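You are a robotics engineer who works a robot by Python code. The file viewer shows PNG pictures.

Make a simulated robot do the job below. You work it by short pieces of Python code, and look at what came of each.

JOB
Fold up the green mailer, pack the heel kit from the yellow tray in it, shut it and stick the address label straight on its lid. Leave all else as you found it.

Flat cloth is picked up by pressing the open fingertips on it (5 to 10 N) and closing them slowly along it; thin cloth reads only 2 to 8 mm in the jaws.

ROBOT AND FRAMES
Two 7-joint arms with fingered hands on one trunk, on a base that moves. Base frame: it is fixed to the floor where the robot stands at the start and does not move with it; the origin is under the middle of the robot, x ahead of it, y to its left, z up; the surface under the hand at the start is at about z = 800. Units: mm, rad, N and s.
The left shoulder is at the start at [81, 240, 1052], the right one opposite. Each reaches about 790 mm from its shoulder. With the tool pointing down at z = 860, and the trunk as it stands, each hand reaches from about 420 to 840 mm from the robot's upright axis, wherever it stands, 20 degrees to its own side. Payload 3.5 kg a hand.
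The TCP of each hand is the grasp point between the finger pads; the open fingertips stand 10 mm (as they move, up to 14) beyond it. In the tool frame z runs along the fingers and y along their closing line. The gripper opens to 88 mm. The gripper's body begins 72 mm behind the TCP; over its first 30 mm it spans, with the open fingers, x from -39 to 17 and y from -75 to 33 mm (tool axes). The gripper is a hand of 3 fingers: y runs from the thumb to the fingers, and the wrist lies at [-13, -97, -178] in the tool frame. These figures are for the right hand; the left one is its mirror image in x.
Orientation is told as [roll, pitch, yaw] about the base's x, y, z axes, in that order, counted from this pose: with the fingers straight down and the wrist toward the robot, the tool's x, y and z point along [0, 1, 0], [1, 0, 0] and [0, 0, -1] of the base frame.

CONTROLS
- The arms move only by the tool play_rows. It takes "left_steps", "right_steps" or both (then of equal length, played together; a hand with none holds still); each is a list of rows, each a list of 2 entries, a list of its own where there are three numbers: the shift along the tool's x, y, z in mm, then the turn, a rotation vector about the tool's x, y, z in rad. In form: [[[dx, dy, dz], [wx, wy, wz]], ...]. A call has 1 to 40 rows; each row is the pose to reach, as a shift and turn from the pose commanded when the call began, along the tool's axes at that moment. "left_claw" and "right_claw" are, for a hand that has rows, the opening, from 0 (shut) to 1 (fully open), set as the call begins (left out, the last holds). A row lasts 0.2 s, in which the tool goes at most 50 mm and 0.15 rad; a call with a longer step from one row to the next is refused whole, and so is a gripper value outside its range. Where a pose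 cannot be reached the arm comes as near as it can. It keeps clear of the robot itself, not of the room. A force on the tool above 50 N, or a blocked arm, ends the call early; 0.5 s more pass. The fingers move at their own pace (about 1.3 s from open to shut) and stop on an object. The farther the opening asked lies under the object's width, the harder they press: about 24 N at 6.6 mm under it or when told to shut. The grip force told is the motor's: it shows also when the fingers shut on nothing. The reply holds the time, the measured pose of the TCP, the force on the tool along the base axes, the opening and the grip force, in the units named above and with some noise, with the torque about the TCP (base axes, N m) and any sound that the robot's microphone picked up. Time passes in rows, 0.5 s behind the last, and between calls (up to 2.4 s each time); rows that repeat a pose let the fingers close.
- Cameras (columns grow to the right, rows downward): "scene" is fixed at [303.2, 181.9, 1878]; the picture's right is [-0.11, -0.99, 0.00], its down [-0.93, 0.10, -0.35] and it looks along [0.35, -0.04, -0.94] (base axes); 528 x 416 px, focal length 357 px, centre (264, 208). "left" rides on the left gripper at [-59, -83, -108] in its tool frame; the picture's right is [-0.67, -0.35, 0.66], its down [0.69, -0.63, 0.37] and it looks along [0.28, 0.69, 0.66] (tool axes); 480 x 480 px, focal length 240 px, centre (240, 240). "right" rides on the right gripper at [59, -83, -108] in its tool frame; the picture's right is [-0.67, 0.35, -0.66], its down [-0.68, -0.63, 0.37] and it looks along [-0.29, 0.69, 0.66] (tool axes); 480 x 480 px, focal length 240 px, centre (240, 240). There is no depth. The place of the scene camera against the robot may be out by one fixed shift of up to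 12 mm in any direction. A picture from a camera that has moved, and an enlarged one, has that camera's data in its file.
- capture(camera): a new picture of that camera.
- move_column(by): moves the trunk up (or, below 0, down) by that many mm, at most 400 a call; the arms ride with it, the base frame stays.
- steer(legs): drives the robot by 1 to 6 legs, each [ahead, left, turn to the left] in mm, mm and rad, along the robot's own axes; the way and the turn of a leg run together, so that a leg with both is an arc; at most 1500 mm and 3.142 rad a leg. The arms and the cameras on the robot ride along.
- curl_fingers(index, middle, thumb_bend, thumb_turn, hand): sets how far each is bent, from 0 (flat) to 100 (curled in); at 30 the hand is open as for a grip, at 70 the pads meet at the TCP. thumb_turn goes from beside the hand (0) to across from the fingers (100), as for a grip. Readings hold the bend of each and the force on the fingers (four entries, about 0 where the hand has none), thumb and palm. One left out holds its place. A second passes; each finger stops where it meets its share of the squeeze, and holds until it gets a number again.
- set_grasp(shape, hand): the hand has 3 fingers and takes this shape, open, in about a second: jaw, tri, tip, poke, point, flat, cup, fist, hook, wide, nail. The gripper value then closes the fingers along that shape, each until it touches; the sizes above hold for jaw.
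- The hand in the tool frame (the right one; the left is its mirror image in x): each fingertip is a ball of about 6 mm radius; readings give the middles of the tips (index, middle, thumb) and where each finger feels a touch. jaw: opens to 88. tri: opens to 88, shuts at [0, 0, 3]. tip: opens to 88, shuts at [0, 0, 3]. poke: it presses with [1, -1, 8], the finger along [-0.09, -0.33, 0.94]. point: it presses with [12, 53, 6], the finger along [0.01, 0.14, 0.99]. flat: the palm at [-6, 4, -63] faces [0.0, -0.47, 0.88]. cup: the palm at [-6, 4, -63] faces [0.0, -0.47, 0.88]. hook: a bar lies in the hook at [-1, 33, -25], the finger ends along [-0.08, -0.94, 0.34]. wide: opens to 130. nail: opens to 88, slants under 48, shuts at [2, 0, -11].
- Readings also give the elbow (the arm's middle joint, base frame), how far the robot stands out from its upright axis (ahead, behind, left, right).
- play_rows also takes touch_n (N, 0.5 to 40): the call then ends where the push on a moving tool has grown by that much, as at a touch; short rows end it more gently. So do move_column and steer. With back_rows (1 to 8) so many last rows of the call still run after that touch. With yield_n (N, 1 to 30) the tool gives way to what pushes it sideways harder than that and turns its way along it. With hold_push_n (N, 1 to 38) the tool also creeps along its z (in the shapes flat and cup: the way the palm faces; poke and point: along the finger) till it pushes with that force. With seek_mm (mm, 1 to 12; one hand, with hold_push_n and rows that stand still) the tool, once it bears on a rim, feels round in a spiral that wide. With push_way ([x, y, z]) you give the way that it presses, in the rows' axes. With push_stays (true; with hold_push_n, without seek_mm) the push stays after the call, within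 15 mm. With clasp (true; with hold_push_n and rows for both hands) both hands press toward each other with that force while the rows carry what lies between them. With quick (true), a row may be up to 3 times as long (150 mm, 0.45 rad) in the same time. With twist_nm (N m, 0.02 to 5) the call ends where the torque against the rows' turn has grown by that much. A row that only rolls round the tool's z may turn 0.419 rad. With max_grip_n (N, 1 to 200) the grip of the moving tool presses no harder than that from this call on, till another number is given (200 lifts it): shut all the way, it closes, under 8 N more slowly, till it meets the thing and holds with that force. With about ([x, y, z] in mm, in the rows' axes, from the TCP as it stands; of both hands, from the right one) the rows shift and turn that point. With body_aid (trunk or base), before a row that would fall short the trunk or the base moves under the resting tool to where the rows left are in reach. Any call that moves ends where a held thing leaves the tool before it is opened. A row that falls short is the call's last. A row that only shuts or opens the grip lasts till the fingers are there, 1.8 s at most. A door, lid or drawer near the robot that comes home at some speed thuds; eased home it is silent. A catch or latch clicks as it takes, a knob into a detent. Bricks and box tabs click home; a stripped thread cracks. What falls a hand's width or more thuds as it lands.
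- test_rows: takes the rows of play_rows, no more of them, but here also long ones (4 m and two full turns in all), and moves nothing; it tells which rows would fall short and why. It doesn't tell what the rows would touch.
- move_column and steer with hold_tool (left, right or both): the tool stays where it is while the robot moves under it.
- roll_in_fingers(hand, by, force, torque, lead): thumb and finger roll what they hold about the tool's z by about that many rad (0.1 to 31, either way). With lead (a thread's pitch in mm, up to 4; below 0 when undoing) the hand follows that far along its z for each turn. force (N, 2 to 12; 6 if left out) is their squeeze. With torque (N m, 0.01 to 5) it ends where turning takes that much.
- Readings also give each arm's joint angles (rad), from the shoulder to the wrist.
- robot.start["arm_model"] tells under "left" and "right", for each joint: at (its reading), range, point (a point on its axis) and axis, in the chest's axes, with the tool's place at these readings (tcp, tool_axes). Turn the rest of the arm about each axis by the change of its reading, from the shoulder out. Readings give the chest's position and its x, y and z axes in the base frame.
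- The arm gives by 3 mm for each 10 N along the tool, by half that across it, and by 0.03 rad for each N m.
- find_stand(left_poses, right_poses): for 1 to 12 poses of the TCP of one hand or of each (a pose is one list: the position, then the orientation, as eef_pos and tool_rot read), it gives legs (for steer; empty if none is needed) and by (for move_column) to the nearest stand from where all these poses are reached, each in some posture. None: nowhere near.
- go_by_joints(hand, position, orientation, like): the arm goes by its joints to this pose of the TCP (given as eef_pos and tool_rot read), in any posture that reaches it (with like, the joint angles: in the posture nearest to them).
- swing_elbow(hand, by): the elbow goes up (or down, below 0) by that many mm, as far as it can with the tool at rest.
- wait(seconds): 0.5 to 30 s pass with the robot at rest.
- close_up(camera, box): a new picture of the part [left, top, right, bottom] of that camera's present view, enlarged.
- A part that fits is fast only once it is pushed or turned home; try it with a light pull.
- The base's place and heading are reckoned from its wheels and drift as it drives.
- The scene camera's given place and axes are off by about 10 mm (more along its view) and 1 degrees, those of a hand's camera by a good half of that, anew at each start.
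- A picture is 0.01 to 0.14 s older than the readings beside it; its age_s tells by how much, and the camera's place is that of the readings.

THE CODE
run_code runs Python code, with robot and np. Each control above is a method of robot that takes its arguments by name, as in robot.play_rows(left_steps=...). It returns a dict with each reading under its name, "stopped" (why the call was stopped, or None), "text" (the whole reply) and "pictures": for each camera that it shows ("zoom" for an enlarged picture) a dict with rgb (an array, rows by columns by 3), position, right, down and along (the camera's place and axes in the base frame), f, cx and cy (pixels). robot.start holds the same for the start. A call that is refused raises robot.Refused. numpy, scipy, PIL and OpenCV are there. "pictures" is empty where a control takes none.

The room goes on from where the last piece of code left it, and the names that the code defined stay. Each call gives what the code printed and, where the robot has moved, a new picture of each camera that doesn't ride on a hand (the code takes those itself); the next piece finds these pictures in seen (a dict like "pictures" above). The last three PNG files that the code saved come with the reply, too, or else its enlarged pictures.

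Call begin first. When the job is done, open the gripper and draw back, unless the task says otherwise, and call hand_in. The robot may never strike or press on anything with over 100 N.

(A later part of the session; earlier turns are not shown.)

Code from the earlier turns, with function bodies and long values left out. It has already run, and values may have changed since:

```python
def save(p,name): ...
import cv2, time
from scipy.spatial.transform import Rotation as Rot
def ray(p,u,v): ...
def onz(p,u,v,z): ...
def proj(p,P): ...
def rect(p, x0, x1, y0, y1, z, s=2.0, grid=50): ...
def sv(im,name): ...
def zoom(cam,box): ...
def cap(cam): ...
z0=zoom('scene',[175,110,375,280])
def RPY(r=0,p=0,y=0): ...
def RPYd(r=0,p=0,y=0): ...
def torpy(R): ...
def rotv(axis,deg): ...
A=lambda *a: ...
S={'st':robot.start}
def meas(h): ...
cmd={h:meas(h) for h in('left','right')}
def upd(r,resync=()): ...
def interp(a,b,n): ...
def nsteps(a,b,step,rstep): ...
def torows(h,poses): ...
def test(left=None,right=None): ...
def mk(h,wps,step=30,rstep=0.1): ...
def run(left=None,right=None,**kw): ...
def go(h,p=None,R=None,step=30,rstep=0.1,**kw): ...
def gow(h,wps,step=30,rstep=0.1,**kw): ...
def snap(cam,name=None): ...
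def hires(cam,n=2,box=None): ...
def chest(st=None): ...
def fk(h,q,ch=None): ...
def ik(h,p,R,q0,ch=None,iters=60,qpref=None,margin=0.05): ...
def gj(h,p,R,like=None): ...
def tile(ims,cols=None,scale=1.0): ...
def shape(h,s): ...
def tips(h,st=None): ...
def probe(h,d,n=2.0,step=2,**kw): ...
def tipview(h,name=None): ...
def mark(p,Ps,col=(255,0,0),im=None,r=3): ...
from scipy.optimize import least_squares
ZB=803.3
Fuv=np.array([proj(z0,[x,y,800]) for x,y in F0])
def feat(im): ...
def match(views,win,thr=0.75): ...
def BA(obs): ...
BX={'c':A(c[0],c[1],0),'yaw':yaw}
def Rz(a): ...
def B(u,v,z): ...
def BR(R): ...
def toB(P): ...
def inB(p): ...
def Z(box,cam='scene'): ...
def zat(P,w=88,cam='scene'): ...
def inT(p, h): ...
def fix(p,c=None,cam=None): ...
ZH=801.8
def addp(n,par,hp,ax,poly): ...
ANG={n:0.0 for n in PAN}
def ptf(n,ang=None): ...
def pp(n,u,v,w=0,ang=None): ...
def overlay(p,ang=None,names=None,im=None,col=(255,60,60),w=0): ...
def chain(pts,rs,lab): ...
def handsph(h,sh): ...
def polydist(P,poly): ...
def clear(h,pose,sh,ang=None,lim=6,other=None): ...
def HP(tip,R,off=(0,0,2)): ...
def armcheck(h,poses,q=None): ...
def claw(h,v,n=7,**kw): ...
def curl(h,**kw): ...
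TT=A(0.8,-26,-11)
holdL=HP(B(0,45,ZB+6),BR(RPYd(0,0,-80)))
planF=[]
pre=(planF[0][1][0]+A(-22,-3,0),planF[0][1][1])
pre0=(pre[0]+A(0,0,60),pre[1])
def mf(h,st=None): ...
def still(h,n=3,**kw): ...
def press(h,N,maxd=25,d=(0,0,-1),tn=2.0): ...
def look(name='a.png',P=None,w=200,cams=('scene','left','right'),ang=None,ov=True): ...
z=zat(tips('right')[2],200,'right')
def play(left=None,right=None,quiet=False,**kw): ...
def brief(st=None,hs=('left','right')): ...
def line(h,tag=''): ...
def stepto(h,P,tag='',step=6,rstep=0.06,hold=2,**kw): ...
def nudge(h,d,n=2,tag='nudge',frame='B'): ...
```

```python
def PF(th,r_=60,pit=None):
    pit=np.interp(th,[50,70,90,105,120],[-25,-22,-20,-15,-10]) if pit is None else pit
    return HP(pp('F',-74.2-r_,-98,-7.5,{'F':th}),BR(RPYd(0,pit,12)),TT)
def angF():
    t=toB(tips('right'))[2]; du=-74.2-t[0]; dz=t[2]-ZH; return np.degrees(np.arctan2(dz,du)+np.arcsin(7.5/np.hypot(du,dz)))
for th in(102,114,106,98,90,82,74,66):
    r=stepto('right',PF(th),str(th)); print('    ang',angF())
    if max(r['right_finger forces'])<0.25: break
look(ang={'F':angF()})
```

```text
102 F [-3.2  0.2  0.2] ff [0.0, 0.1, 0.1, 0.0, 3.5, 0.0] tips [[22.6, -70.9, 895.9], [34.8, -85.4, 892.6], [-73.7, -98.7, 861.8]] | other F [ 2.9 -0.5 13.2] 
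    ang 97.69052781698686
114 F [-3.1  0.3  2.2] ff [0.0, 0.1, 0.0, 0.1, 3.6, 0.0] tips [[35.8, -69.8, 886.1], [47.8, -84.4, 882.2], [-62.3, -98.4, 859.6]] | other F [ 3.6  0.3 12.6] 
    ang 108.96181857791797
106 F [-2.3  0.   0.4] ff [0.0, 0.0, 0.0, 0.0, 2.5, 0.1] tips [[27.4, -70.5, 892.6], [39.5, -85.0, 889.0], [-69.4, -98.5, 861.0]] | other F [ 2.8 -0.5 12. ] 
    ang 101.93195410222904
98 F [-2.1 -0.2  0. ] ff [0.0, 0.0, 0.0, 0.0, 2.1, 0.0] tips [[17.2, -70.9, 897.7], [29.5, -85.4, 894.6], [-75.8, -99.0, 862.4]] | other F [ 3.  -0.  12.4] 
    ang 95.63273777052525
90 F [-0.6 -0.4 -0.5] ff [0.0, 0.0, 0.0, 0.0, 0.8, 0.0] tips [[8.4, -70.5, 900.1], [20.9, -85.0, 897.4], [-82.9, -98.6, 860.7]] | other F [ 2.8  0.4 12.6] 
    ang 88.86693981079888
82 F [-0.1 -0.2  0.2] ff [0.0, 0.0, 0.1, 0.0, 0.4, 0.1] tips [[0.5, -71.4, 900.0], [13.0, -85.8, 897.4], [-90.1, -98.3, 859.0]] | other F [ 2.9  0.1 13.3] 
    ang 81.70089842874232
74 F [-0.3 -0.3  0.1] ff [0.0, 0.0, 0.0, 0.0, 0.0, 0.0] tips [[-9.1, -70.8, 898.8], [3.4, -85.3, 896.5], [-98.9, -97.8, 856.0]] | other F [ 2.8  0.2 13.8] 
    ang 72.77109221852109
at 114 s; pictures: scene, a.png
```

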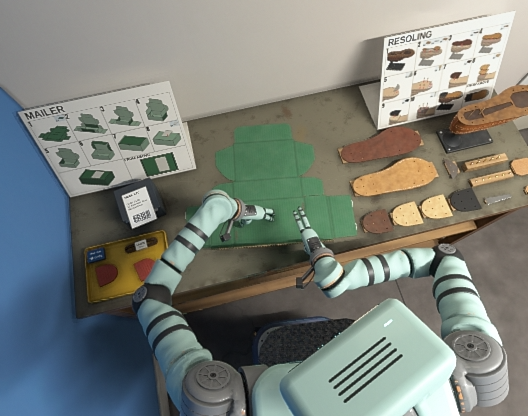

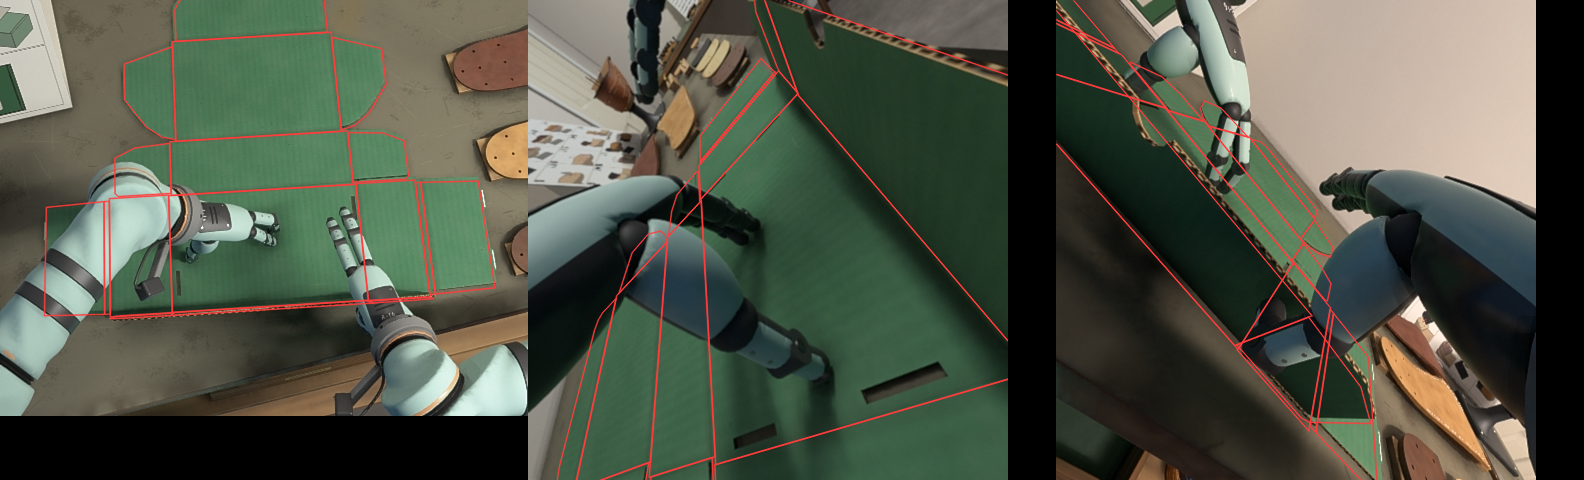

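```python
print(clear('left',meas('left'),'open',{'F':128},lim=20), clear('right',PF(131,60,-8),'thook',{'F':128},other=(meas('left'),'open')))
for th in(100,115,124,130):
    r=stepto('right',PF(th,61),str(th)); print('    ang',angF())
look('b.png',ang={'F':angF()})
for th in(115,100,85,70):
    r=stepto('right',PF(th,61),str(th)); print('    ang',angF())
upd(robot.wait(seconds=2))
def fan(p,n,angs,ang=None,im=None,names=None):
    cols=[(255,60,60),(255,255,0),(0,255,255),(255,0,255),(255,255,255)]
    for a,c in zip(angs,cols): im=overlay(p,{**(ang or {}),n:a},names or [n],im,c)
    return im
pl=fix(hires('left'))
sv(fan(pl,'F',[80,85,90,95]),'a.png')
```

```text
['base:th_tip 0.0', 'F:th 5.8', 'Sl:th_tip 18.5', 'table:th_tip 3.0'] ['F:th_tip -2.9']
100 F [-1.9 -0.1 -0.7] ff [0.0, 0.0, 0.1, 0.0, 1.9, 0.0] tips [[20.2, -70.3, 896.1], [32.5, -84.8, 892.9], [-74.6, -98.3, 861.2]] | other F [ 2.6  0.  12.6] 
    ang 96.84732879448151
115 F [-3.3  0.5  1.3] ff [0.0, 0.0, 0.0, 0.1, 3.5, 0.0] tips [[38.7, -69.4, 884.8], [50.6, -84.1, 880.8], [-58.9, -97.6, 858.8]] | other F [ 3.1 -0.3 12.6] 
    ang 112.28575590492322
124 F [-3.2  0.2  1.3] ff [0.0, 0.0, 0.1, 0.0, 3.9, 0.0] tips [[48.8, -69.5, 879.2], [60.6, -84.2, 875.0], [-49.5, -98.1, 856.1]] | other F [ 2.2  0.5 12.7] 
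    ang 121.73945884389512
130 F [-3.6  0.7  2.8] ff [0.0, 0.1, 0.1, 0.1, 4.3, 0.0] tips [[53.9, -70.0, 876.3], [65.7, -84.7, 872.1], [-44.4, -98.4, 853.3]] | other F [ 2.8 -0.6 12.4] 
    ang 127.27406495869425
115 F [-1.7  0.2  0.3] ff [0.1, 0.0, 0.1, 0.0, 1.8, 0.1] tips [[39.5, -70.2, 885.0], [51.4, -84.8, 880.9], [-58.0, -98.3, 859.9]] | other F [ 3.3 -0.3 13. ] 
    ang 112.73325990312688
100 F [-0.6 -0.1  0. ] ff [0.1, 0.0, 0.0, 0.0, 1.0, 0.0] tips [[21.7, -71.9, 897.4], [33.9, -86.5, 894.3], [-72.3, -99.3, 863.0]] | other F [ 2.4 -0.  13.1] 
    ang 98.7979305795078
85 F [-0.4  0.3 -0.1] ff [0.1, 0.1, 0.0, 0.0, 0.0, 0.1] tips [[2.6, -72.4, 901.5], [15.0, -86.9, 898.9], [-88.9, -99.5, 860.8]] | other F [ 2.6 -0.4 13.3] 
    ang 83.0965846478916
70 F [-0.3  0.3 -0. ] ff [0.0, 0.0, 0.0, 0.1, 0.1, 0.0] tips [[-13.8, -70.4, 899.4], [-1.3, -84.9, 897.0], [-104.0, -96.7, 855.3]] | other F [ 2.3  0.  13.9] 
    ang 67.9437599484053
at 129 s; pictures: scene, b.png, a.png
```

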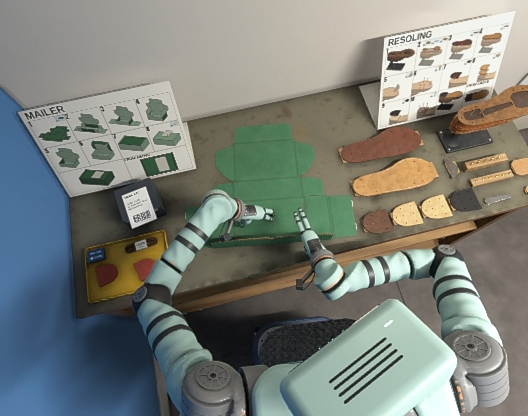

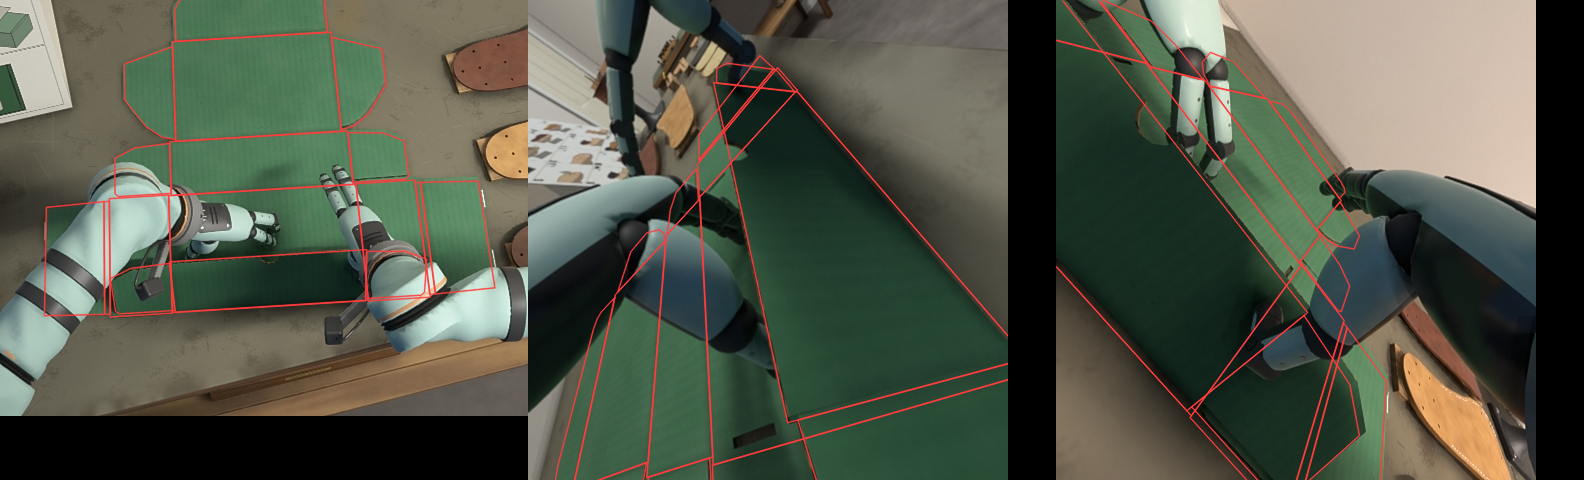

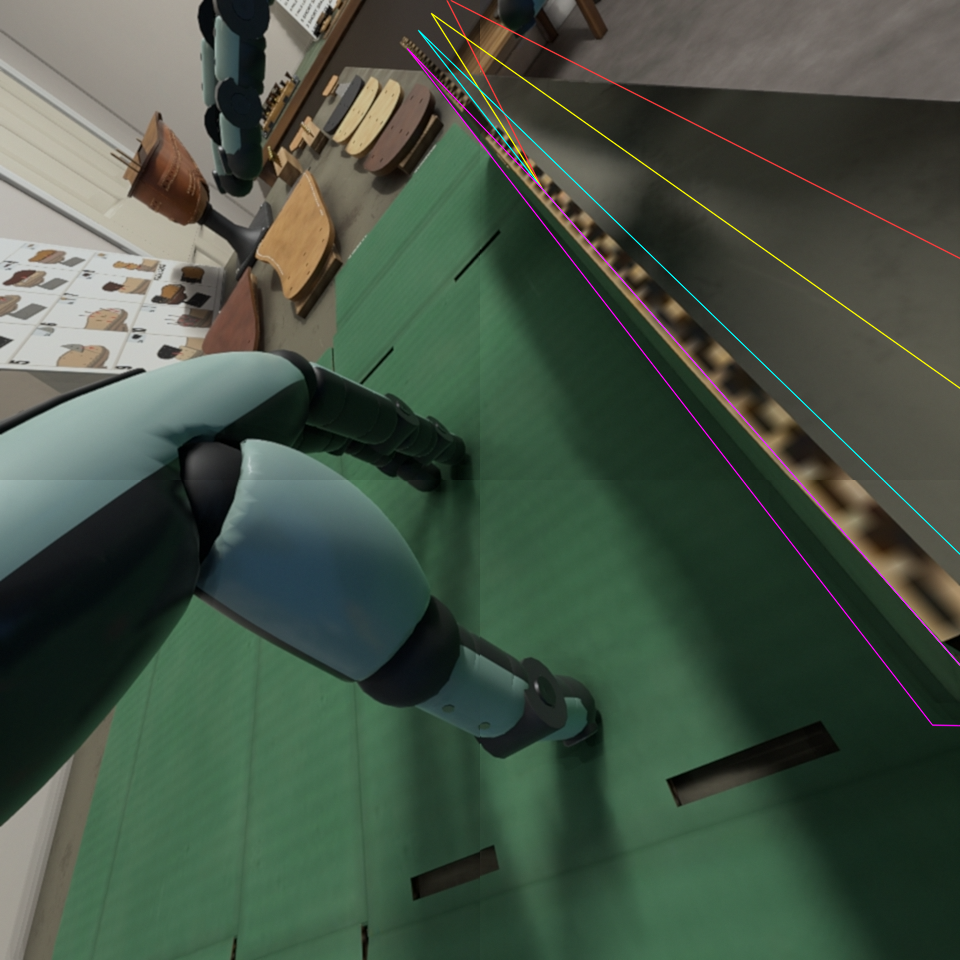

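```python
ANG['F']=93
BX0={'c':BX['c'].copy(),'yaw':BX['yaw']}
ZT=inB(fix(z0,cam='scene'))
FB=np.array([onz(ZT,*uv,ZB) for uv in Fuv]); print(np.round(FB[:,:2]).astype(int).tolist())
def locate(p,ks,win=12,thr=0.7,apply=True):
    q=inB(p); src=[];dst=[]
    for k in ks:
        P=FB[k]; hw=20 if k<4 else 12
        T=feat(rect(ZT,P[0]-hw,P[0]+hw,P[1]-hw,P[1]+hw,ZB,s=2,grid=0))
        I=feat(rect(q,P[0]-hw-win,P[0]+hw+win,P[1]-hw-win,P[1]+hw+win,ZB,s=2,grid=0))
        m=cv2.matchTemplate(I,T,cv2.TM_CCOEFF_NORMED); _,mx,_,loc=cv2.minMaxLoc(m)
        if mx>thr and 0<loc[0]<m.shape[1]-1 and 0<loc[1]<m.shape[0]-1: src.append(P[:2]);dst.append(P[:2]+A(win-loc[1]/2,win-loc[0]/2))
    src=np.array(src);dst=np.array(dst)
    if len(src)<2: print('too few',len(src)); return
    f=lambda x:(src@Rz(x[2]/100)[:2,:2].T+x[:2]-dst).ravel()
    s=least_squares(f,np.zeros(3),loss='cauchy',f_scale=1.0)
    print('locate n',len(src),'d',s.x[:2],'deg',np.degrees(s.x[2]/100).round(2),'res',np.round(np.linalg.norm(s.fun.reshape(-1,2),axis=1),1))
    if apply: BX['c']=B(s.x[0],s.x[1],0); BX['yaw']+=s.x[2]/100
gow('right',[(cmd['right'][0]+A(-10,0,50),None),(A(520,-90,950),RPYd(0,0,30))])
nudge('left',[0,0,1.0])
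p0=cmd['left'][0].copy()
for dx in(-15,-30,-47): stepto('left',(p0+A(dx,0,0),cmd['left'][1]),str(dx),step=3)
BX['c']=BX['c']+A(-44,0,0)
zz=Z([170,125,380,290]); KS=[0,1,2,3,4,5,6,7,10,11,12,13,14,15,17,20,21,22,23,24]
locate(zz,KS); locate(zz,KS,4); print(BX)
sv(overlay(zz),'a.png')
```

```text
[[39, 109], [-39, 109], [39, -110], [-39, -109], [68, 267], [-69, 266], [68, -267], [-68, -267], [-129, 182], [-78, -182], [78, -184], [129, -183], [263, -169], [262, 168], [129, 182], [77, 181], [-139, 0], [74, 189], [-75, 188], [-75, -190], [75, -190], [148, 108], [149, -110], [288, 103], [289, -104], [76, 113], [-76, 113], [76, -114], [-77, -115]]
  r p [521.6 -89.6 950.7] rpy [-0.1 -0.1 30.2] F [ 1.3 -0.5 -0.2] op 88.6 g 0.0 ff [0.1, 0.0, 0.1, 0.1, 0.0, 0.0] el [ 380. -426. 1084.] 
nudge F [ 1.3  0.4 11.5] ff [0.0, 10.8, 0.0, 0.0, 0.3, 0.0] tips [[4.6, -6.7, 810.5], [19.1, -5.2, 809.4], [-7.7, 92.4, 810.0]] | other F [-0.1  0.1  0.1] 
-15 F [ 3.7 -0.2 10.5] ff [0.1, 9.6, 0.1, 0.1, 0.4, 0.0] tips [[-10.6, -7.0, 809.5], [3.6, -6.2, 808.7], [-23.3, 93.2, 810.0]] | other F [-0.1 -0.1 -0.2] 
-30 F [ 4.9 -0.1 11.3] ff [0.1, 9.9, 0.0, 0.1, 0.3, 0.0] tips [[-23.8, -7.5, 811.2], [-8.7, -4.8, 810.1], [-36.6, 92.7, 811.3]] | other F [-0.3 -0.1  0.3] 
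-47 F [ 3.9  0.4 11.2] ff [0.1, 10.3, 0.0, 0.1, 0.1, 0.1] tips [[-41.9, -7.6, 810.3], [-27.6, -5.7, 809.8], [-54.2, 91.5, 809.3]] | other F [ 0.  -0.  -0.3] 
too few 0
too few 0
{'c': array([606.99, 130.87,   0.  ]), 'yaw': np.float64(-0.048355371506792116)}
at 140 s; pictures: scene, a.png
```

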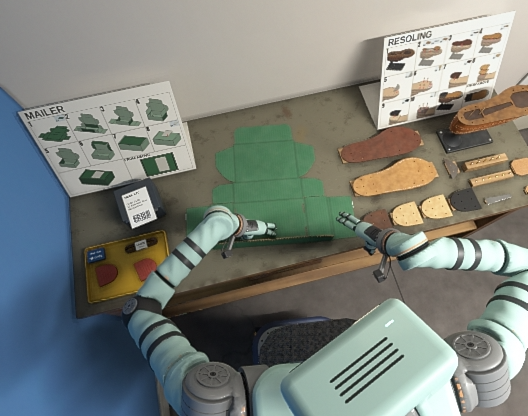

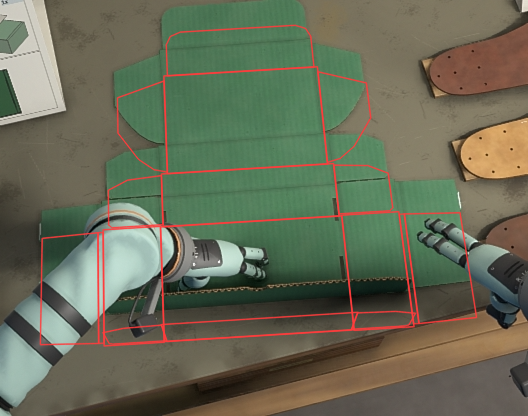

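```python
BX['c']=BX['c']+A(44,0,0)
go('left',cmd['left'][0]+A(10,0,12),step=6)
go('left',cmd['left'][0]+A(0,0,100))
Rg=BR(RPYd(0,0,0))
go('left',B(-72,5,915),Rg)
zz=Z([170,125,380,290]); locate(zz,KS); locate(zz,KS,4); print(BX)
claw('left',0.4)
print(clear('left',(B(-72,5,845),Rg),0.4))
go('left',B(-72,5,845),Rg,step=15)
look(ov=True)
```

```text
l p [614.3 175.6 817.2] rpy [  0.2   0.1 -82.9] F [-0.1 -0.1  0.1] op 81.6 g 0.0 ff [0.0, 0.0, 0.0, 0.0, 0.1, 0.0] el [ 400.  466. 1009.] 
  l p [616.  174.8 917. ] rpy [  0.3   0.1 -82.8] F [ 0.3  1.  -0.4] op 81.9 g 0.1 ff [0.0, 0.1, 0.0, 0.1, 0.0, 0.1] el [ 420.  485. 1067.] 
  l p [578.9 140.5 915.9] rpy [-0.2  0.3 -3. ] F [0.1 0.6 0.3] op 81.9 g 0.0 ff [0.0, 0.0, 0.1, 0.1, 0.1, 0.1] el [ 441.  438. 1039.] 
locate n 18 d [-1.91 -1.64] deg 0.88 res [0.1 0.2 0.4 0.2 0.6 2.2 0.1 0.4 0.4 0.1 0.4 0.3 0.2 0.  0.1 0.3 0.5 0.4]
locate n 18 d [-0.02  0.05] deg -0.0 res [0.1 0.1 0.1 0.1 0.5 1.9 0.1 0.1 0.1 0.  0.1 0.5 0.1 0.1 0.1 0.1 0.  0.1]
{'c': array([648.99, 129.38,   0.  ]), 'yaw': np.float64(-0.03308962316565372)}
left claw 0.4 [[-5.1, 22.5, 2.8], [9.3, 23.1, 3.8], [0.0, -24.0, 2.4]] [54.0, 55.0, 54.0, 100.0] 35.6 0.0
[]
  l p [576.9 137.  845.3] rpy [-0.1 -0.1 -2.5] F [-0.3  0.3 -0.3] op 35.7 g 0.1 ff [0.0, 0.1, 0.0, 0.1, 0.0, 0.0] el [ 418.  436. 1002.]
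at 151 s; pictures: scene, a.png
```

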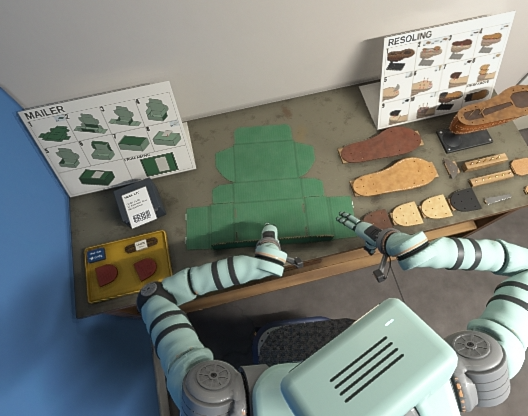

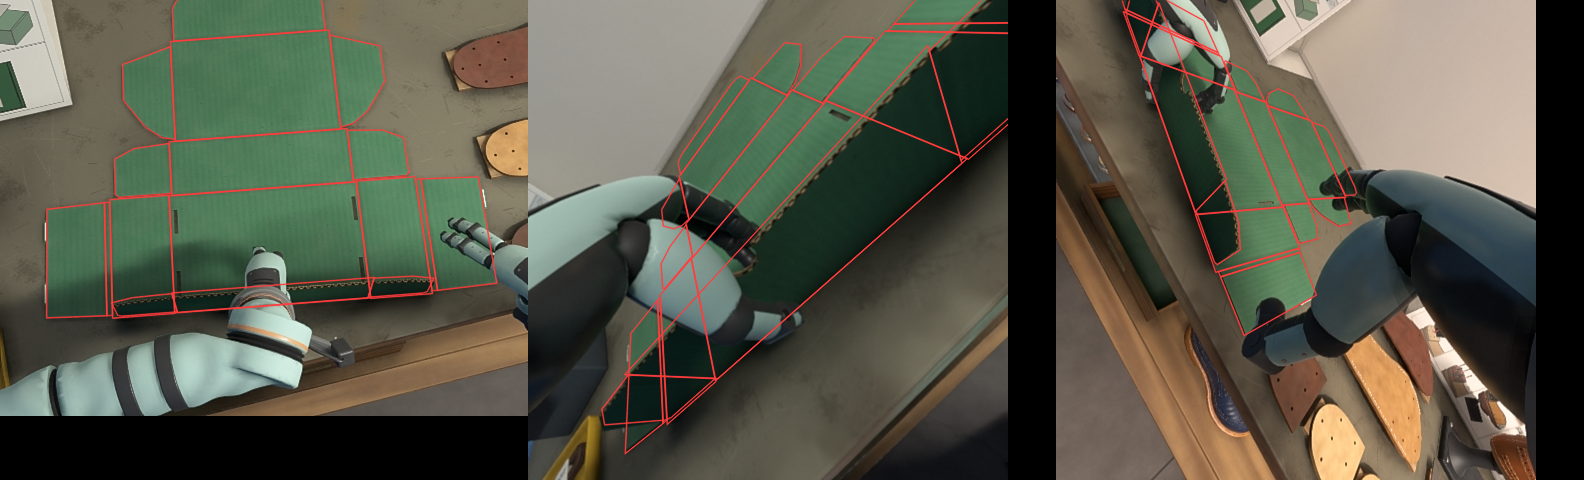

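```python
claw('left',0.0,n=10,max_grip_n=6); line('left')
p0=cmd['left'][0].copy()
for dx in(-15,-42): stepto('left',(p0+A(dx,0,0),cmd['left'][1]),str(dx),step=4)
claw('left',0.4)
go('left',cmd['left'][0]+A(0,0,80))
BX['c']=BX['c']+A(-42,0,0)
zz=Z([170,125,380,290]); locate(zz,KS); locate(zz,KS,4); print(BX)
sv(overlay(zz),'a.png')
```

```text
left claw 0.0 [[-5.5, 2.3, 3.7], [9.3, 2.3, 3.9], [-0.2, -7.4, 3.3]] [69.0, 71.0, 69.0, 100.0] 0.1 5.9
 F [ 0.2 -0.   0.7] ff [6.7, 1.4, 0.1, 0.1, 7.4, 0.1] tips [[-69.9, -0.4, 841.7], [-69.8, 14.4, 841.5], [-79.6, 5.0, 842.1]] | other F [0.  0.  0.1] 
-15 F [ 0.2 -0.2  0.4] ff [5.8, 1.4, 0.0, 0.0, 6.8, 0.0] tips [[-84.5, -2.0, 840.5], [-82.5, 13.6, 842.4], [-96.4, 4.0, 841.5]] | other F [ 0.2 -0.  -0.2] 
-42 F [ 0.5 -0.1  1.4] ff [6.0, 1.6, 0.1, 0.1, 6.9, 0.0] tips [[-111.7, -1.5, 840.4], [-110.6, 15.0, 841.8], [-123.7, 4.5, 841.4]] | other F [-0.4  0.   0.3] 
left claw 0.4 [[-4.1, 23.8, 4.6], [10.2, 24.1, 3.6], [0.8, -24.4, 3.0]] [53.0, 54.0, 54.0, 100.0] 34.4 0.1
  l p [532.  135.3 924.4] rpy [-0.1 -0.2 -2.5] F [0.3 0.9 0.9] op 34.4 g 0.1 ff [0.0, 0.0, 0.1, 0.0, 0.1, 0.1] el [ 433.  427. 1017.] 
locate n 20 d [ 2.78 -1.37] deg -0.72 res [0.7 0.4 0.4 0.2 0.3 0.9 0.5 0.8 0.2 0.  0.2 0.4 0.1 0.2 0.2 0.2 0.4 0.3 0.  0.4]
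locate n 20 d [0.01 0.04] deg -0.02 res [0.5 0.5 0.  0.1 0.1 0.9 0.4 0.7 0.1 0.1 0.1 0.1 0.1 0.1 0.1 0.1 0.5 0.  0.1 0.5]
{'c': array([609.73, 127.95,   0.  ]), 'yaw': np.float64(-0.046045233042140324)}
at 162 s; pictures: scene, a.png
```

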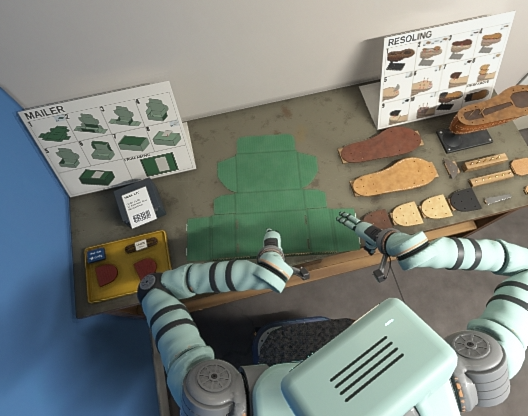

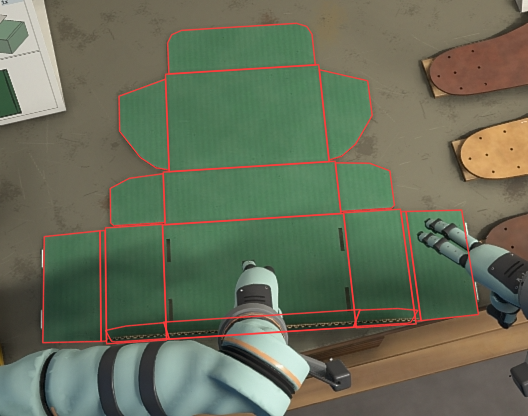

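```python
ANG['F']=91
def Rhook(phi,pit,yaw): return BR(rotv((0,-1,0),phi)@RPYd(0,pit,yaw))
holdL=HP(B(35,0,ZB+6),BR(RPYd(0,0,-75)))
planK=[]
for th,u,v,phi,pit,yaw in[(0,195,-168,0,0,65),(0,197,-152,0,0,65),(8,195,-150,0,-15,68),(20,190,-145,0,-25,72),(40,185,-140,15,-25,80),(60,182,-137,25,-25,85),(85,182,-137,45,-25,85),(105,182,-137,60,-25,85),(125,182,-137,75,-25,85)]:
    ang={'K':th,'lid':min(th,8)*0.8,'dr':min(th,15)}
    tip=pp('dr',u,v,-7.5,ang) if th>0 else B(u,v,807.3)
    P=HP(tip,Rhook(phi,pit,yaw),TT); planK.append((th,P,ang))
    print(th,np.round(P[0]),clear('right',P,'thook',ang,other=(holdL,'shut')),clear('left',holdL,'shut',ang))
armcheck('right',[p for t,p,a in planK]); armcheck('left',[holdL])
print(test(right=[p for t,p,a in planK])['text'])
```

```text
0 [810. -26. 796.] ['lid:md_tip -4.0', 'dr:th_tip 3.0', 'table:md_tip -1.0'] ['base:ix_tip 0.0', 'table:ix_tip 3.0']
0 [812. -10. 796.] ['lid:md_tip -4.0', 'dr:th_tip -1.5', 'table:md_tip -1.0'] ['base:ix_tip 0.0', 'table:ix_tip 3.0']
8 [808.  -6. 819.] ['lid:md_tip 4.4', 'dr:th -1.0'] ['base:ix_tip 0.0', 'table:ix_tip 3.0']
20 [793.   0. 850.] ['dr:th_tip 0.0'] ['base:ix_tip 0.0', 'table:ix_tip 3.0']
40 [764.   8. 880.] ['dr:th_tip 0.1'] ['base:ix_tip 0.0', 'table:ix_tip 3.0']
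60 [731.  12. 900.] ['dr:th -2.2'] ['base:ix_tip 0.0', 'table:ix_tip 3.0']
85 [685.  15. 912.] ['dr:th -3.3'] ['base:ix_tip 0.0', 'table:ix_tip 3.0']
105 [647.  16. 908.] ['dr:th -4.7'] ['base:ix_tip 0.0', 'K:md -5.6', 'lid:wrist -37.5', 'T:wrist -19.1', 'dl:wrist -31.9', 'table:ix_tip 3.0']
125 [613.  18. 890.] ['lid:md_tip 2.4', 'dr:th -6.0'] ['base:ix_tip 0.0', 'K:md -7.5', 'lid:th -12.0', 'table:ix_tip 3.0']
  q [ 1.25  0.25 -0.82  0.38  1.86 -1.07 -0.75] e 15.2 0.01 el [ 495. -175. 1057.] wr [777. -86. 927.]
  q [ 1.26  0.23 -0.88  0.38  1.88 -1.05 -0.73] e 22.1 0.01 el [ 494. -168. 1057.] wr [774. -70. 925.]
  q [ 1.2   0.28 -0.69  0.42  2.06 -1.03 -1.03] e 0.0 0.00 el [ 491. -190. 1049.] wr [779. -99. 932.]
  q [ 1.08  0.37 -0.62  0.7   2.14 -1.06 -1.04] e 0.0 0.00 el [ 475. -230. 1024.] wr [ 765. -111.  944.]
  q [ 0.94  0.49 -0.63  1.11  2.04 -0.97 -1.12] e 0.0 0.00 el [ 450. -274. 1003.] wr [ 728. -106.  969.]
  q [ 0.86  0.58 -0.64  1.39  1.92 -0.89 -1.14] e 0.1 0.00 el [ 430. -304.  994.] wr [ 688. -101.  986.]
  q [ 0.65  0.64 -0.63  1.75  1.58 -0.64 -1.25] e 0.0 0.00 el [ 379. -336.  963.] wr [615. -97. 981.]
  q [ 0.48  0.64 -0.63  1.9   1.39 -0.46 -1.48] e 0.0 0.00 el [ 332. -344.  937.] wr [561. -95. 957.]
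  q [ 0.41  0.72 -0.8   1.94  1.61 -0.11 -2.17] e 0.1 0.00 el [ 310. -364.  940.] wr [517. -93. 918.]
  q [ 1.01  0.76 -1.1   1.53  1.75 -0.99 -0.32] e 0.1 0.00 el [ 447.  433. 1044.] wr [643. 191. 945.]
right hand would fall short: row 1, 2 (row 1: the arm is stretched; short by 6.0 mm and 0.017 rad; another posture of the arm reaches the last pose; with body_aid the robot looks for a place from which the rows are in reach)
right fingertips at the last pose, as now bent (base frame): [[570.0, 82.0, 898.0], [576.0, 89.0, 916.0], [612.0, -12.0, 886.0]]
at 162 s; pictures: scene
```

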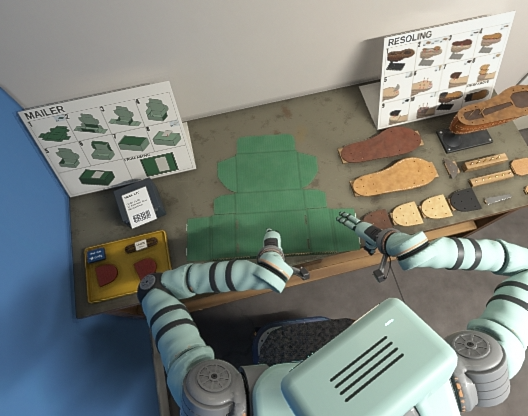

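```python
print(S['st']['right_shape'])
run(left=mk('left',[(A(600,180,1010),BR(RPYd(0,0,-60)))]),right=mk('right',[(A(650,-90,1000),RPYd(0,0,50))]))
r=upd(robot.move_column(by=-70),('left','right')); brief(); print(r['chest position'],r['stands out'])
claw('left',0.0,max_grip_n=10)
gow('left',[(holdL[0]+A(0,0,60),holdL[1]),(holdL[0]+A(0,0,10),holdL[1])])
press('left',14)
Rw=Rhook(0,-5,65)
P1=HP(B(190,-172,815),Rw,TT)
print(test(right=[(P1[0]+A(0,0,40),Rw),P1])['text'])
gow('right',[(P1[0]+A(0,0,40),Rw),P1],step=20)
line('right')
zz=Z([170,125,380,290]); locate(zz,KS,4)
look()
```

```text
fingers
  l p [ 602.8  182.  1009.6] rpy [ -0.3   0.  -62.7] F [-0.3  0.1 -0.1] op 34.4 g 0.0 ff [0.0, 0.0, 0.0, 0.0, 0.0, 0.0] el [ 419.  488. 1064.] 
  r p [ 650.7  -91.6 1000.3] rpy [-0.2  0.2 49.7] F [ 0.3 -0.5  0.3] op 88.6 g 0.1 ff [0.0, 0.1, 0.0, 0.1, 0.0, 0.0] el [ 425. -393. 1107.] 
  l p [602.7 181.7 941.5] rpy [  0.    0.1 -62.6] F [-0.3  0.  -0.6] op 34.4 g 0.0 ff [0.0, 0.0, 0.0, 0.0, 0.1, 0.0] el [ 434.  520. 1069.] 
  r p [647.4 -89.6 930.1] rpy [-0.2  0.1 49.7] F [-0.2  0.6 -0.2] op 88.6 g 0.1 ff [0.0, 0.0, 0.0, 0.0, 0.0, 0.0] el [ 442. -413. 1073.] 
[188.1, 50.5, 1091.5] [568.0, 265.0, 539.0, 531.0]
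left claw 0.0 [[-4.3, 1.9, 2.3], [9.3, -0.9, 2.8], [1.0, -4.4, 1.8]] [71.0, 72.0, 70.0, 100.0] 0.0 9.5
  l p [645.6 125.5 819.7] rpy [  0.1   0.2 -77.6] F [ 0.2 -0.4  0. ] op 0.0 g 10.0 ff [0.0, 0.0, 0.0, 0.0, 0.0, 0.0] el [470. 454. 982.] 
 touch tips [[31.8, -3.8, 810.5], [44.2, 2.5, 810.0], [35.3, 3.7, 811.0]]
 pressed left [-0.32 -0.5  13.12] [16.4, 0.0, 0.1, 0.0, 0.2, 0.0] [[31.7, -3.9, 810.3], [44.1, 2.4, 809.8], [35.2, 3.6, 810.8]]
every row is in reach
right fingertips at the last pose, as now bent (base frame): [[833.0, 40.0, 828.0], [853.0, 39.0, 824.0], [793.0, -54.0, 815.0]]
  r p [806.3 -30.4 805.9] rpy [ 0.2 -4.9 62.3] F [-0.5 -0.1 -0.3] op 88.6 g 0.0 ff [0.0, 0.1, 0.1, 0.0, 0.1, 0.0] el [ 509. -275.  986.] 
 F [-0.5 -0.1 -0.3] ff [0.0, 0.1, 0.1, 0.0, 0.1, 0.0] tips [[227.7, -78.3, 828.3], [246.3, -78.1, 823.3], [190.8, -174.3, 814.0]] | other F [ 0.5 -0.9 13.1] 
locate n 14 d [ 0.06 -0.02] deg 0.03 res [0.5 0.1 1.9 0.1 0.2 0.8 0.2 0.2 0.1 0.5 0.2 0.1 0.4 0.2]
at 178 s; pictures: scene, a.png
```

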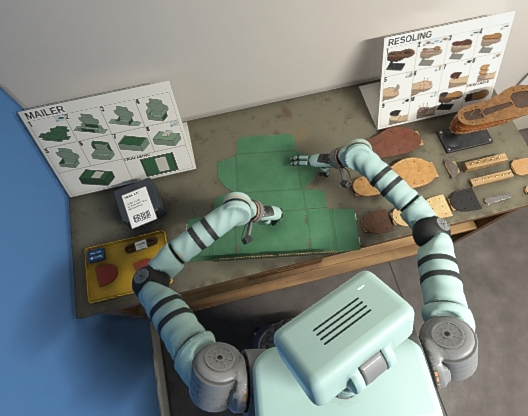

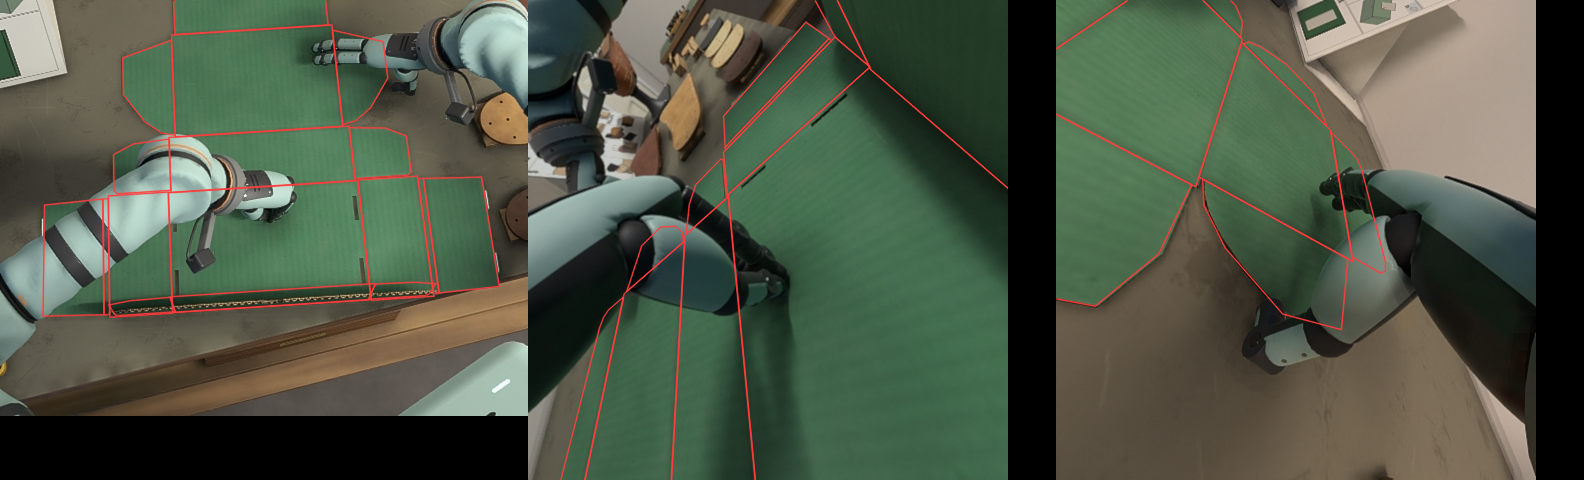

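```python
press('right',2.0,maxd=12,tn=1.5); print(S['st'].get('right_touch'))
d=A(np.cos(np.radians(65)),np.sin(np.radians(65)),0)
for i in range(7):
    nudge('right',d*3,tag=str(i)); print('     ',S['st'].get('right_touch'))
    if np.linalg.norm(mf('right')[:2])>4.5: break
z=zat(tips('right')[2],110,'right'); z2=zat(tips('right')[2],88); sv(tile([z['rgb'],z2['rgb']]),'a.png')
```

```text
touch tips [[229.0, -77.3, 819.9], [247.7, -77.1, 814.9], [193.0, -172.0, 806.6]]
 pressed right [0.3 0.1 1.2] [0.1, 0.0, 0.0, 0.0, 1.1, 0.1] [[229.0, -77.4, 819.9], [247.7, -77.2, 814.9], [193.0, -172.1, 806.6]]
[None, None, [-1.5, -21.5, -4.3]]
0 F [-0.3 -0.5  2.1] ff [0.0, 0.0, 0.0, 0.0, 1.9, 0.1] tips [[229.2, -77.5, 819.3], [247.8, -77.3, 814.4], [192.6, -173.5, 806.1]] | other F [ 0.6 -0.   0.8] 
      [None, None, [-2.2, -22.7, -4.0]]
1 F [-0.3 -0.5  2.4] ff [0.1, 0.0, 0.0, 0.0, 2.1, 0.0] tips [[230.1, -71.5, 819.6], [248.7, -71.3, 814.7], [193.5, -167.4, 806.4]] | other F [-0.4  0.2  0.9] 
      [None, None, [-2.3, -23.1, -4.2]]
2 F [-0.3 -0.7  2.4] ff [0.0, 0.0, 0.0, 0.1, 2.1, 0.1] tips [[230.8, -68.9, 819.5], [249.4, -68.7, 814.6], [194.2, -164.9, 806.3]] | other F [ 0.1 -0.2  1.1] 
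      [None, None, [-3.1, -22.7, -4.0]]
3 F [-1.2 -0.8  2.4] ff [0.1, 0.0, 0.0, 0.1, 2.4, 0.0] tips [[233.3, -67.0, 820.4], [252.0, -66.8, 815.4], [196.9, -163.0, 806.9]] | other F [-0.2 -0.2  1.3] 
      [None, None, [-2.0, -22.3, -4.9]]
4 F [-0.7 -1.3  2.3] ff [0.0, 0.1, 0.0, 0.1, 2.6, 0.0] tips [[235.0, -65.4, 820.0], [253.6, -65.2, 815.1], [198.2, -161.3, 806.6]] | other F [-0.2  0.3  1.3] 
      [None, None, [-1.0, -23.0, -5.1]]
5 F [-0.3 -1.8  2.3] ff [0.0, 0.0, 0.0, 0.1, 2.7, 0.1] tips [[234.9, -61.5, 820.6], [253.5, -61.3, 815.6], [199.2, -157.6, 807.4]] | other F [ 0.3 -0.   1. ] 
      [None, None, [-2.3, -22.9, -5.1]]
6 F [-0.5 -1.3  2.9] ff [0.0, 0.1, 0.0, 0.0, 3.0, 0.1] tips [[236.1, -58.6, 819.5], [254.7, -58.4, 814.5], [200.4, -154.7, 806.3]] | other F [0.  0.1 1.2] 
      [None, None, [-1.6, -22.7, -5.3]]
at 186 s; pictures: scene, a.png
```

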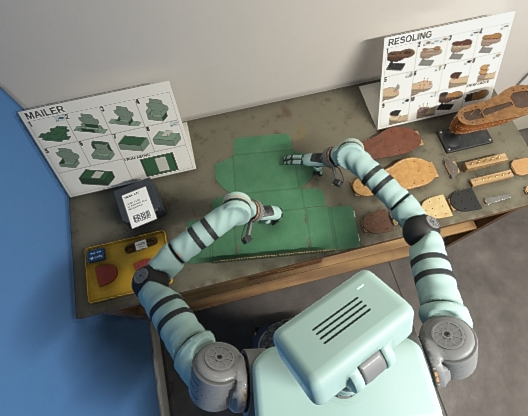

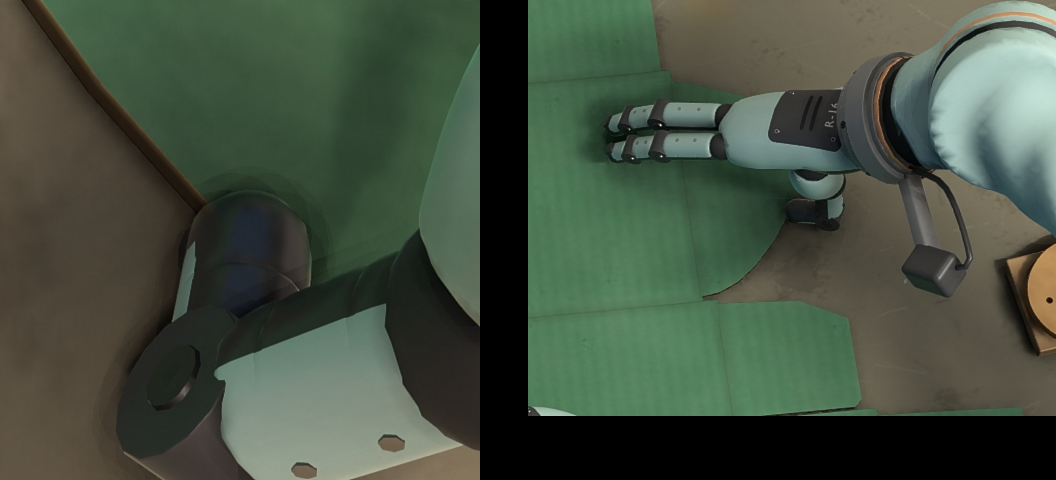

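```python
def setpress(h,N,d=(0,0,-1),k=2.5):
    d=np.array(d,float)
    for i in range(6):
        r=still(h); f=-mf(h)@d
        if abs(f-N)<max(0.5,0.1*N): break
        play(**{h:[(cmd[h][0]+d*np.clip((N-f)/k,-3,3),cmd[h][1])]*2},quiet=True)
    print(' pressed',h,mf(h),r[h+'_finger forces'],np.round(toB(tips(h)),1).tolist()); return r
cmd['left']=meas('left'); setpress('left',15)
zz=Z([170,125,380,290]); locate(zz,KS,16); locate(zz,KS,4); print(BX); line('right')
sv(overlay(zz),'a.png')
```

```text
pressed left [ 0.04  1.11 15.28] [15.7, 0.1, 0.0, 0.1, 0.0, 0.0] [[32.1, -4.0, 810.3], [44.5, 2.3, 809.8], [35.5, 3.3, 810.5]]
locate n 14 d [0.19 1.14] deg 1.97 res [0.1 2.5 0.3 2.1 0.3 0.4 0.5 0.4 0.2 0.8 0.4 0.2 0.7 0.6]
locate n 14 d [-0.07 -0.13] deg 0.05 res [0.1 2.  0.3 1.8 0.2 0.3 0.1 0.1 0.5 0.2 0.1 0.  0.2 0.1]
{'c': array([609.96, 128.93,   0.  ]), 'yaw': np.float64(-0.010427402886109733)}
 F [ 0.3 -0.5  1.3] ff [0.0, 0.1, 0.0, 0.1, 1.3, 0.0] tips [[233.2, -68.0, 819.8], [251.9, -68.5, 814.9], [194.3, -162.8, 806.4]] | other F [ 0.   1.1 15.3]
at 190 s; pictures: scene, a.png
```

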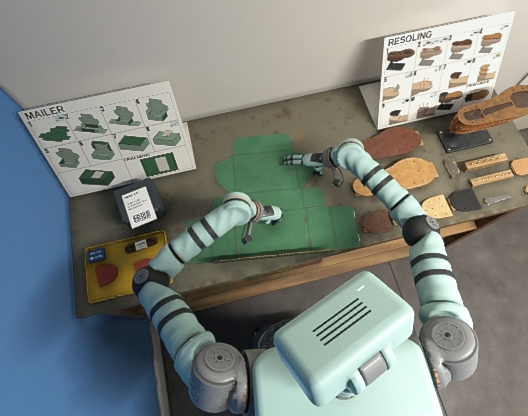

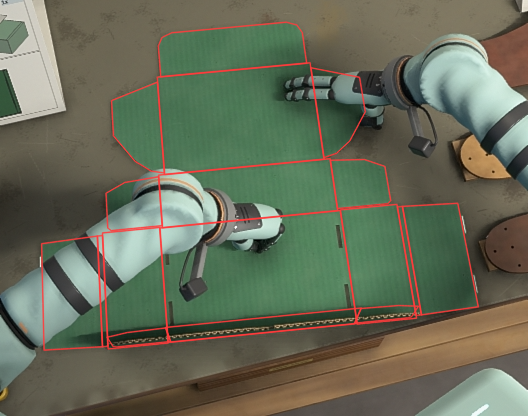

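```python
d=A(np.cos(np.radians(60)),np.sin(np.radians(60)),0)
nudge('right',[0,0,-0.5])
for i in range(5):
    nudge('right',d*1.5,tag=str(i)); print('     ',S['st'].get('right_touch'))
    if np.linalg.norm(mf('right')[:2])>5: break
z=zat(tips('right')[2],110,'right'); z2=zat(tips('right')[2],88); sv(tile([z['rgb'],z2['rgb']]),'a.png')
locate(Z([170,125,380,290]),KS,8)
```

```text
nudge F [-0.2 -0.8  0.9] ff [0.0, 0.1, 0.0, 0.0, 1.2, 0.1] tips [[233.2, -68.0, 819.8], [251.9, -68.5, 814.9], [194.3, -162.8, 806.4]] | other F [ 0.   1.2 15. ] 
0 F [-0.9 -2.1  2.4] ff [0.1, 0.0, 0.1, 0.0, 3.6, 0.0] tips [[233.9, -66.8, 820.8], [252.6, -67.3, 815.9], [194.9, -162.8, 806.6]] | other F [ 0.4  1.3 15.2] 
      [None, None, [-2.2, -23.6, -4.6]]
1 F [-1.5 -2.3  3. ] ff [0.0, 0.1, 0.1, 0.0, 4.7, 0.0] tips [[235.1, -65.2, 821.1], [253.7, -65.7, 816.2], [196.1, -161.2, 806.9]] | other F [-0.1  1.2 14.7] 
      [None, None, [-1.0, -24.8, -5.1]]
2 F [-2.2 -3.8  3.1] ff [0.0, 0.0, 0.0, 0.0, 5.7, 0.0] tips [[237.0, -64.8, 820.4], [255.6, -65.3, 815.5], [196.0, -161.6, 806.3]] | other F [ 0.8  1.4 14.6] 
      [None, None, [-1.5, -26.0, -5.6]]
3 F [-1.8 -4.2  2.6] ff [0.0, 0.0, 0.0, 0.0, 5.6, 0.0] tips [[236.2, -63.2, 819.9], [254.8, -63.7, 815.0], [195.1, -160.0, 805.8]] | other F [-0.   1.7 14.9] 
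      [None, None, [-1.2, -26.7, -6.5]]
4 F [-2.1 -4.   2.1] ff [0.1, 0.0, 0.0, 0.0, 5.3, 0.0] tips [[237.3, -63.5, 820.8], [255.9, -64.0, 815.9], [196.6, -160.9, 806.3]] | other F [-0.   1.8 14.6] 
      [None, None, [-1.3, -26.1, -6.0]]
locate n 14 d [0.32 0.2 ] deg 0.62 res [0.1 6.  0.1 0.9 0.2 0.2 0.3 0.2 0.  0.2 0.1 0.2 0.3 0.2]
at 194 s; pictures: scene, a.png
```

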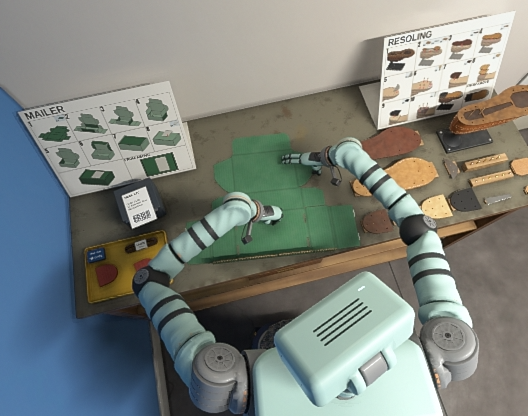

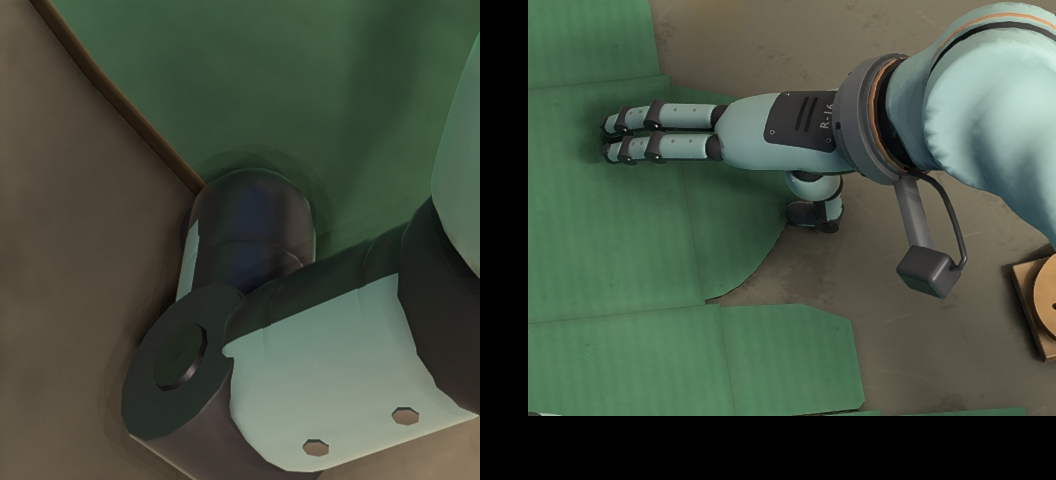

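```python
ims=[]
for i in range(4):
    nudge('right',d*0.5+A(0,0,2),tag=str(i)); print('     ',S['st'].get('right_touch'))
    ims.append(zat(tips('right')[2],110,'right')['rgb'])
sv(tile(ims),'a.png')
```

```text
0 F [-1.  -2.5  0.6] ff [0.0, 0.0, 0.0, 0.0, 2.3, 0.1] tips [[236.9, -63.5, 821.2], [255.5, -64.2, 816.3], [196.0, -160.0, 807.8]] | other F [ 0.4  1.9 14.2] 
      [None, None, [-1.6, -26.0, -4.8]]
1 F [-0.6 -2.9  0.1] ff [0.0, 0.1, 0.0, 0.1, 3.1, 0.0] tips [[237.1, -64.7, 823.6], [255.7, -65.4, 818.7], [196.0, -161.1, 810.0]] | other F [ 0.5  1.3 14.7] 
      [None, None, [-2.4, -26.2, -4.8]]
2 F [-1.8 -2.9 -0.4] ff [0.0, 0.1, 0.1, 0.0, 3.1, 0.0] tips [[238.4, -64.0, 825.6], [257.0, -64.6, 820.7], [196.5, -159.6, 811.4]] | other F [ 0.7  1.2 14.7] 
      [None, None, [-1.6, -26.2, -4.6]]
3 F [-0.9 -2.9 -0.9] ff [0.0, 0.0, 0.0, 0.0, 3.0, 0.0] tips [[237.3, -62.4, 826.3], [255.9, -63.1, 821.4], [195.3, -159.6, 812.5]] | other F [ 0.7  1.7 14.8] 
      [None, None, [-2.9, -26.1, -3.5]]
at 197 s; pictures: scene, a.png
```

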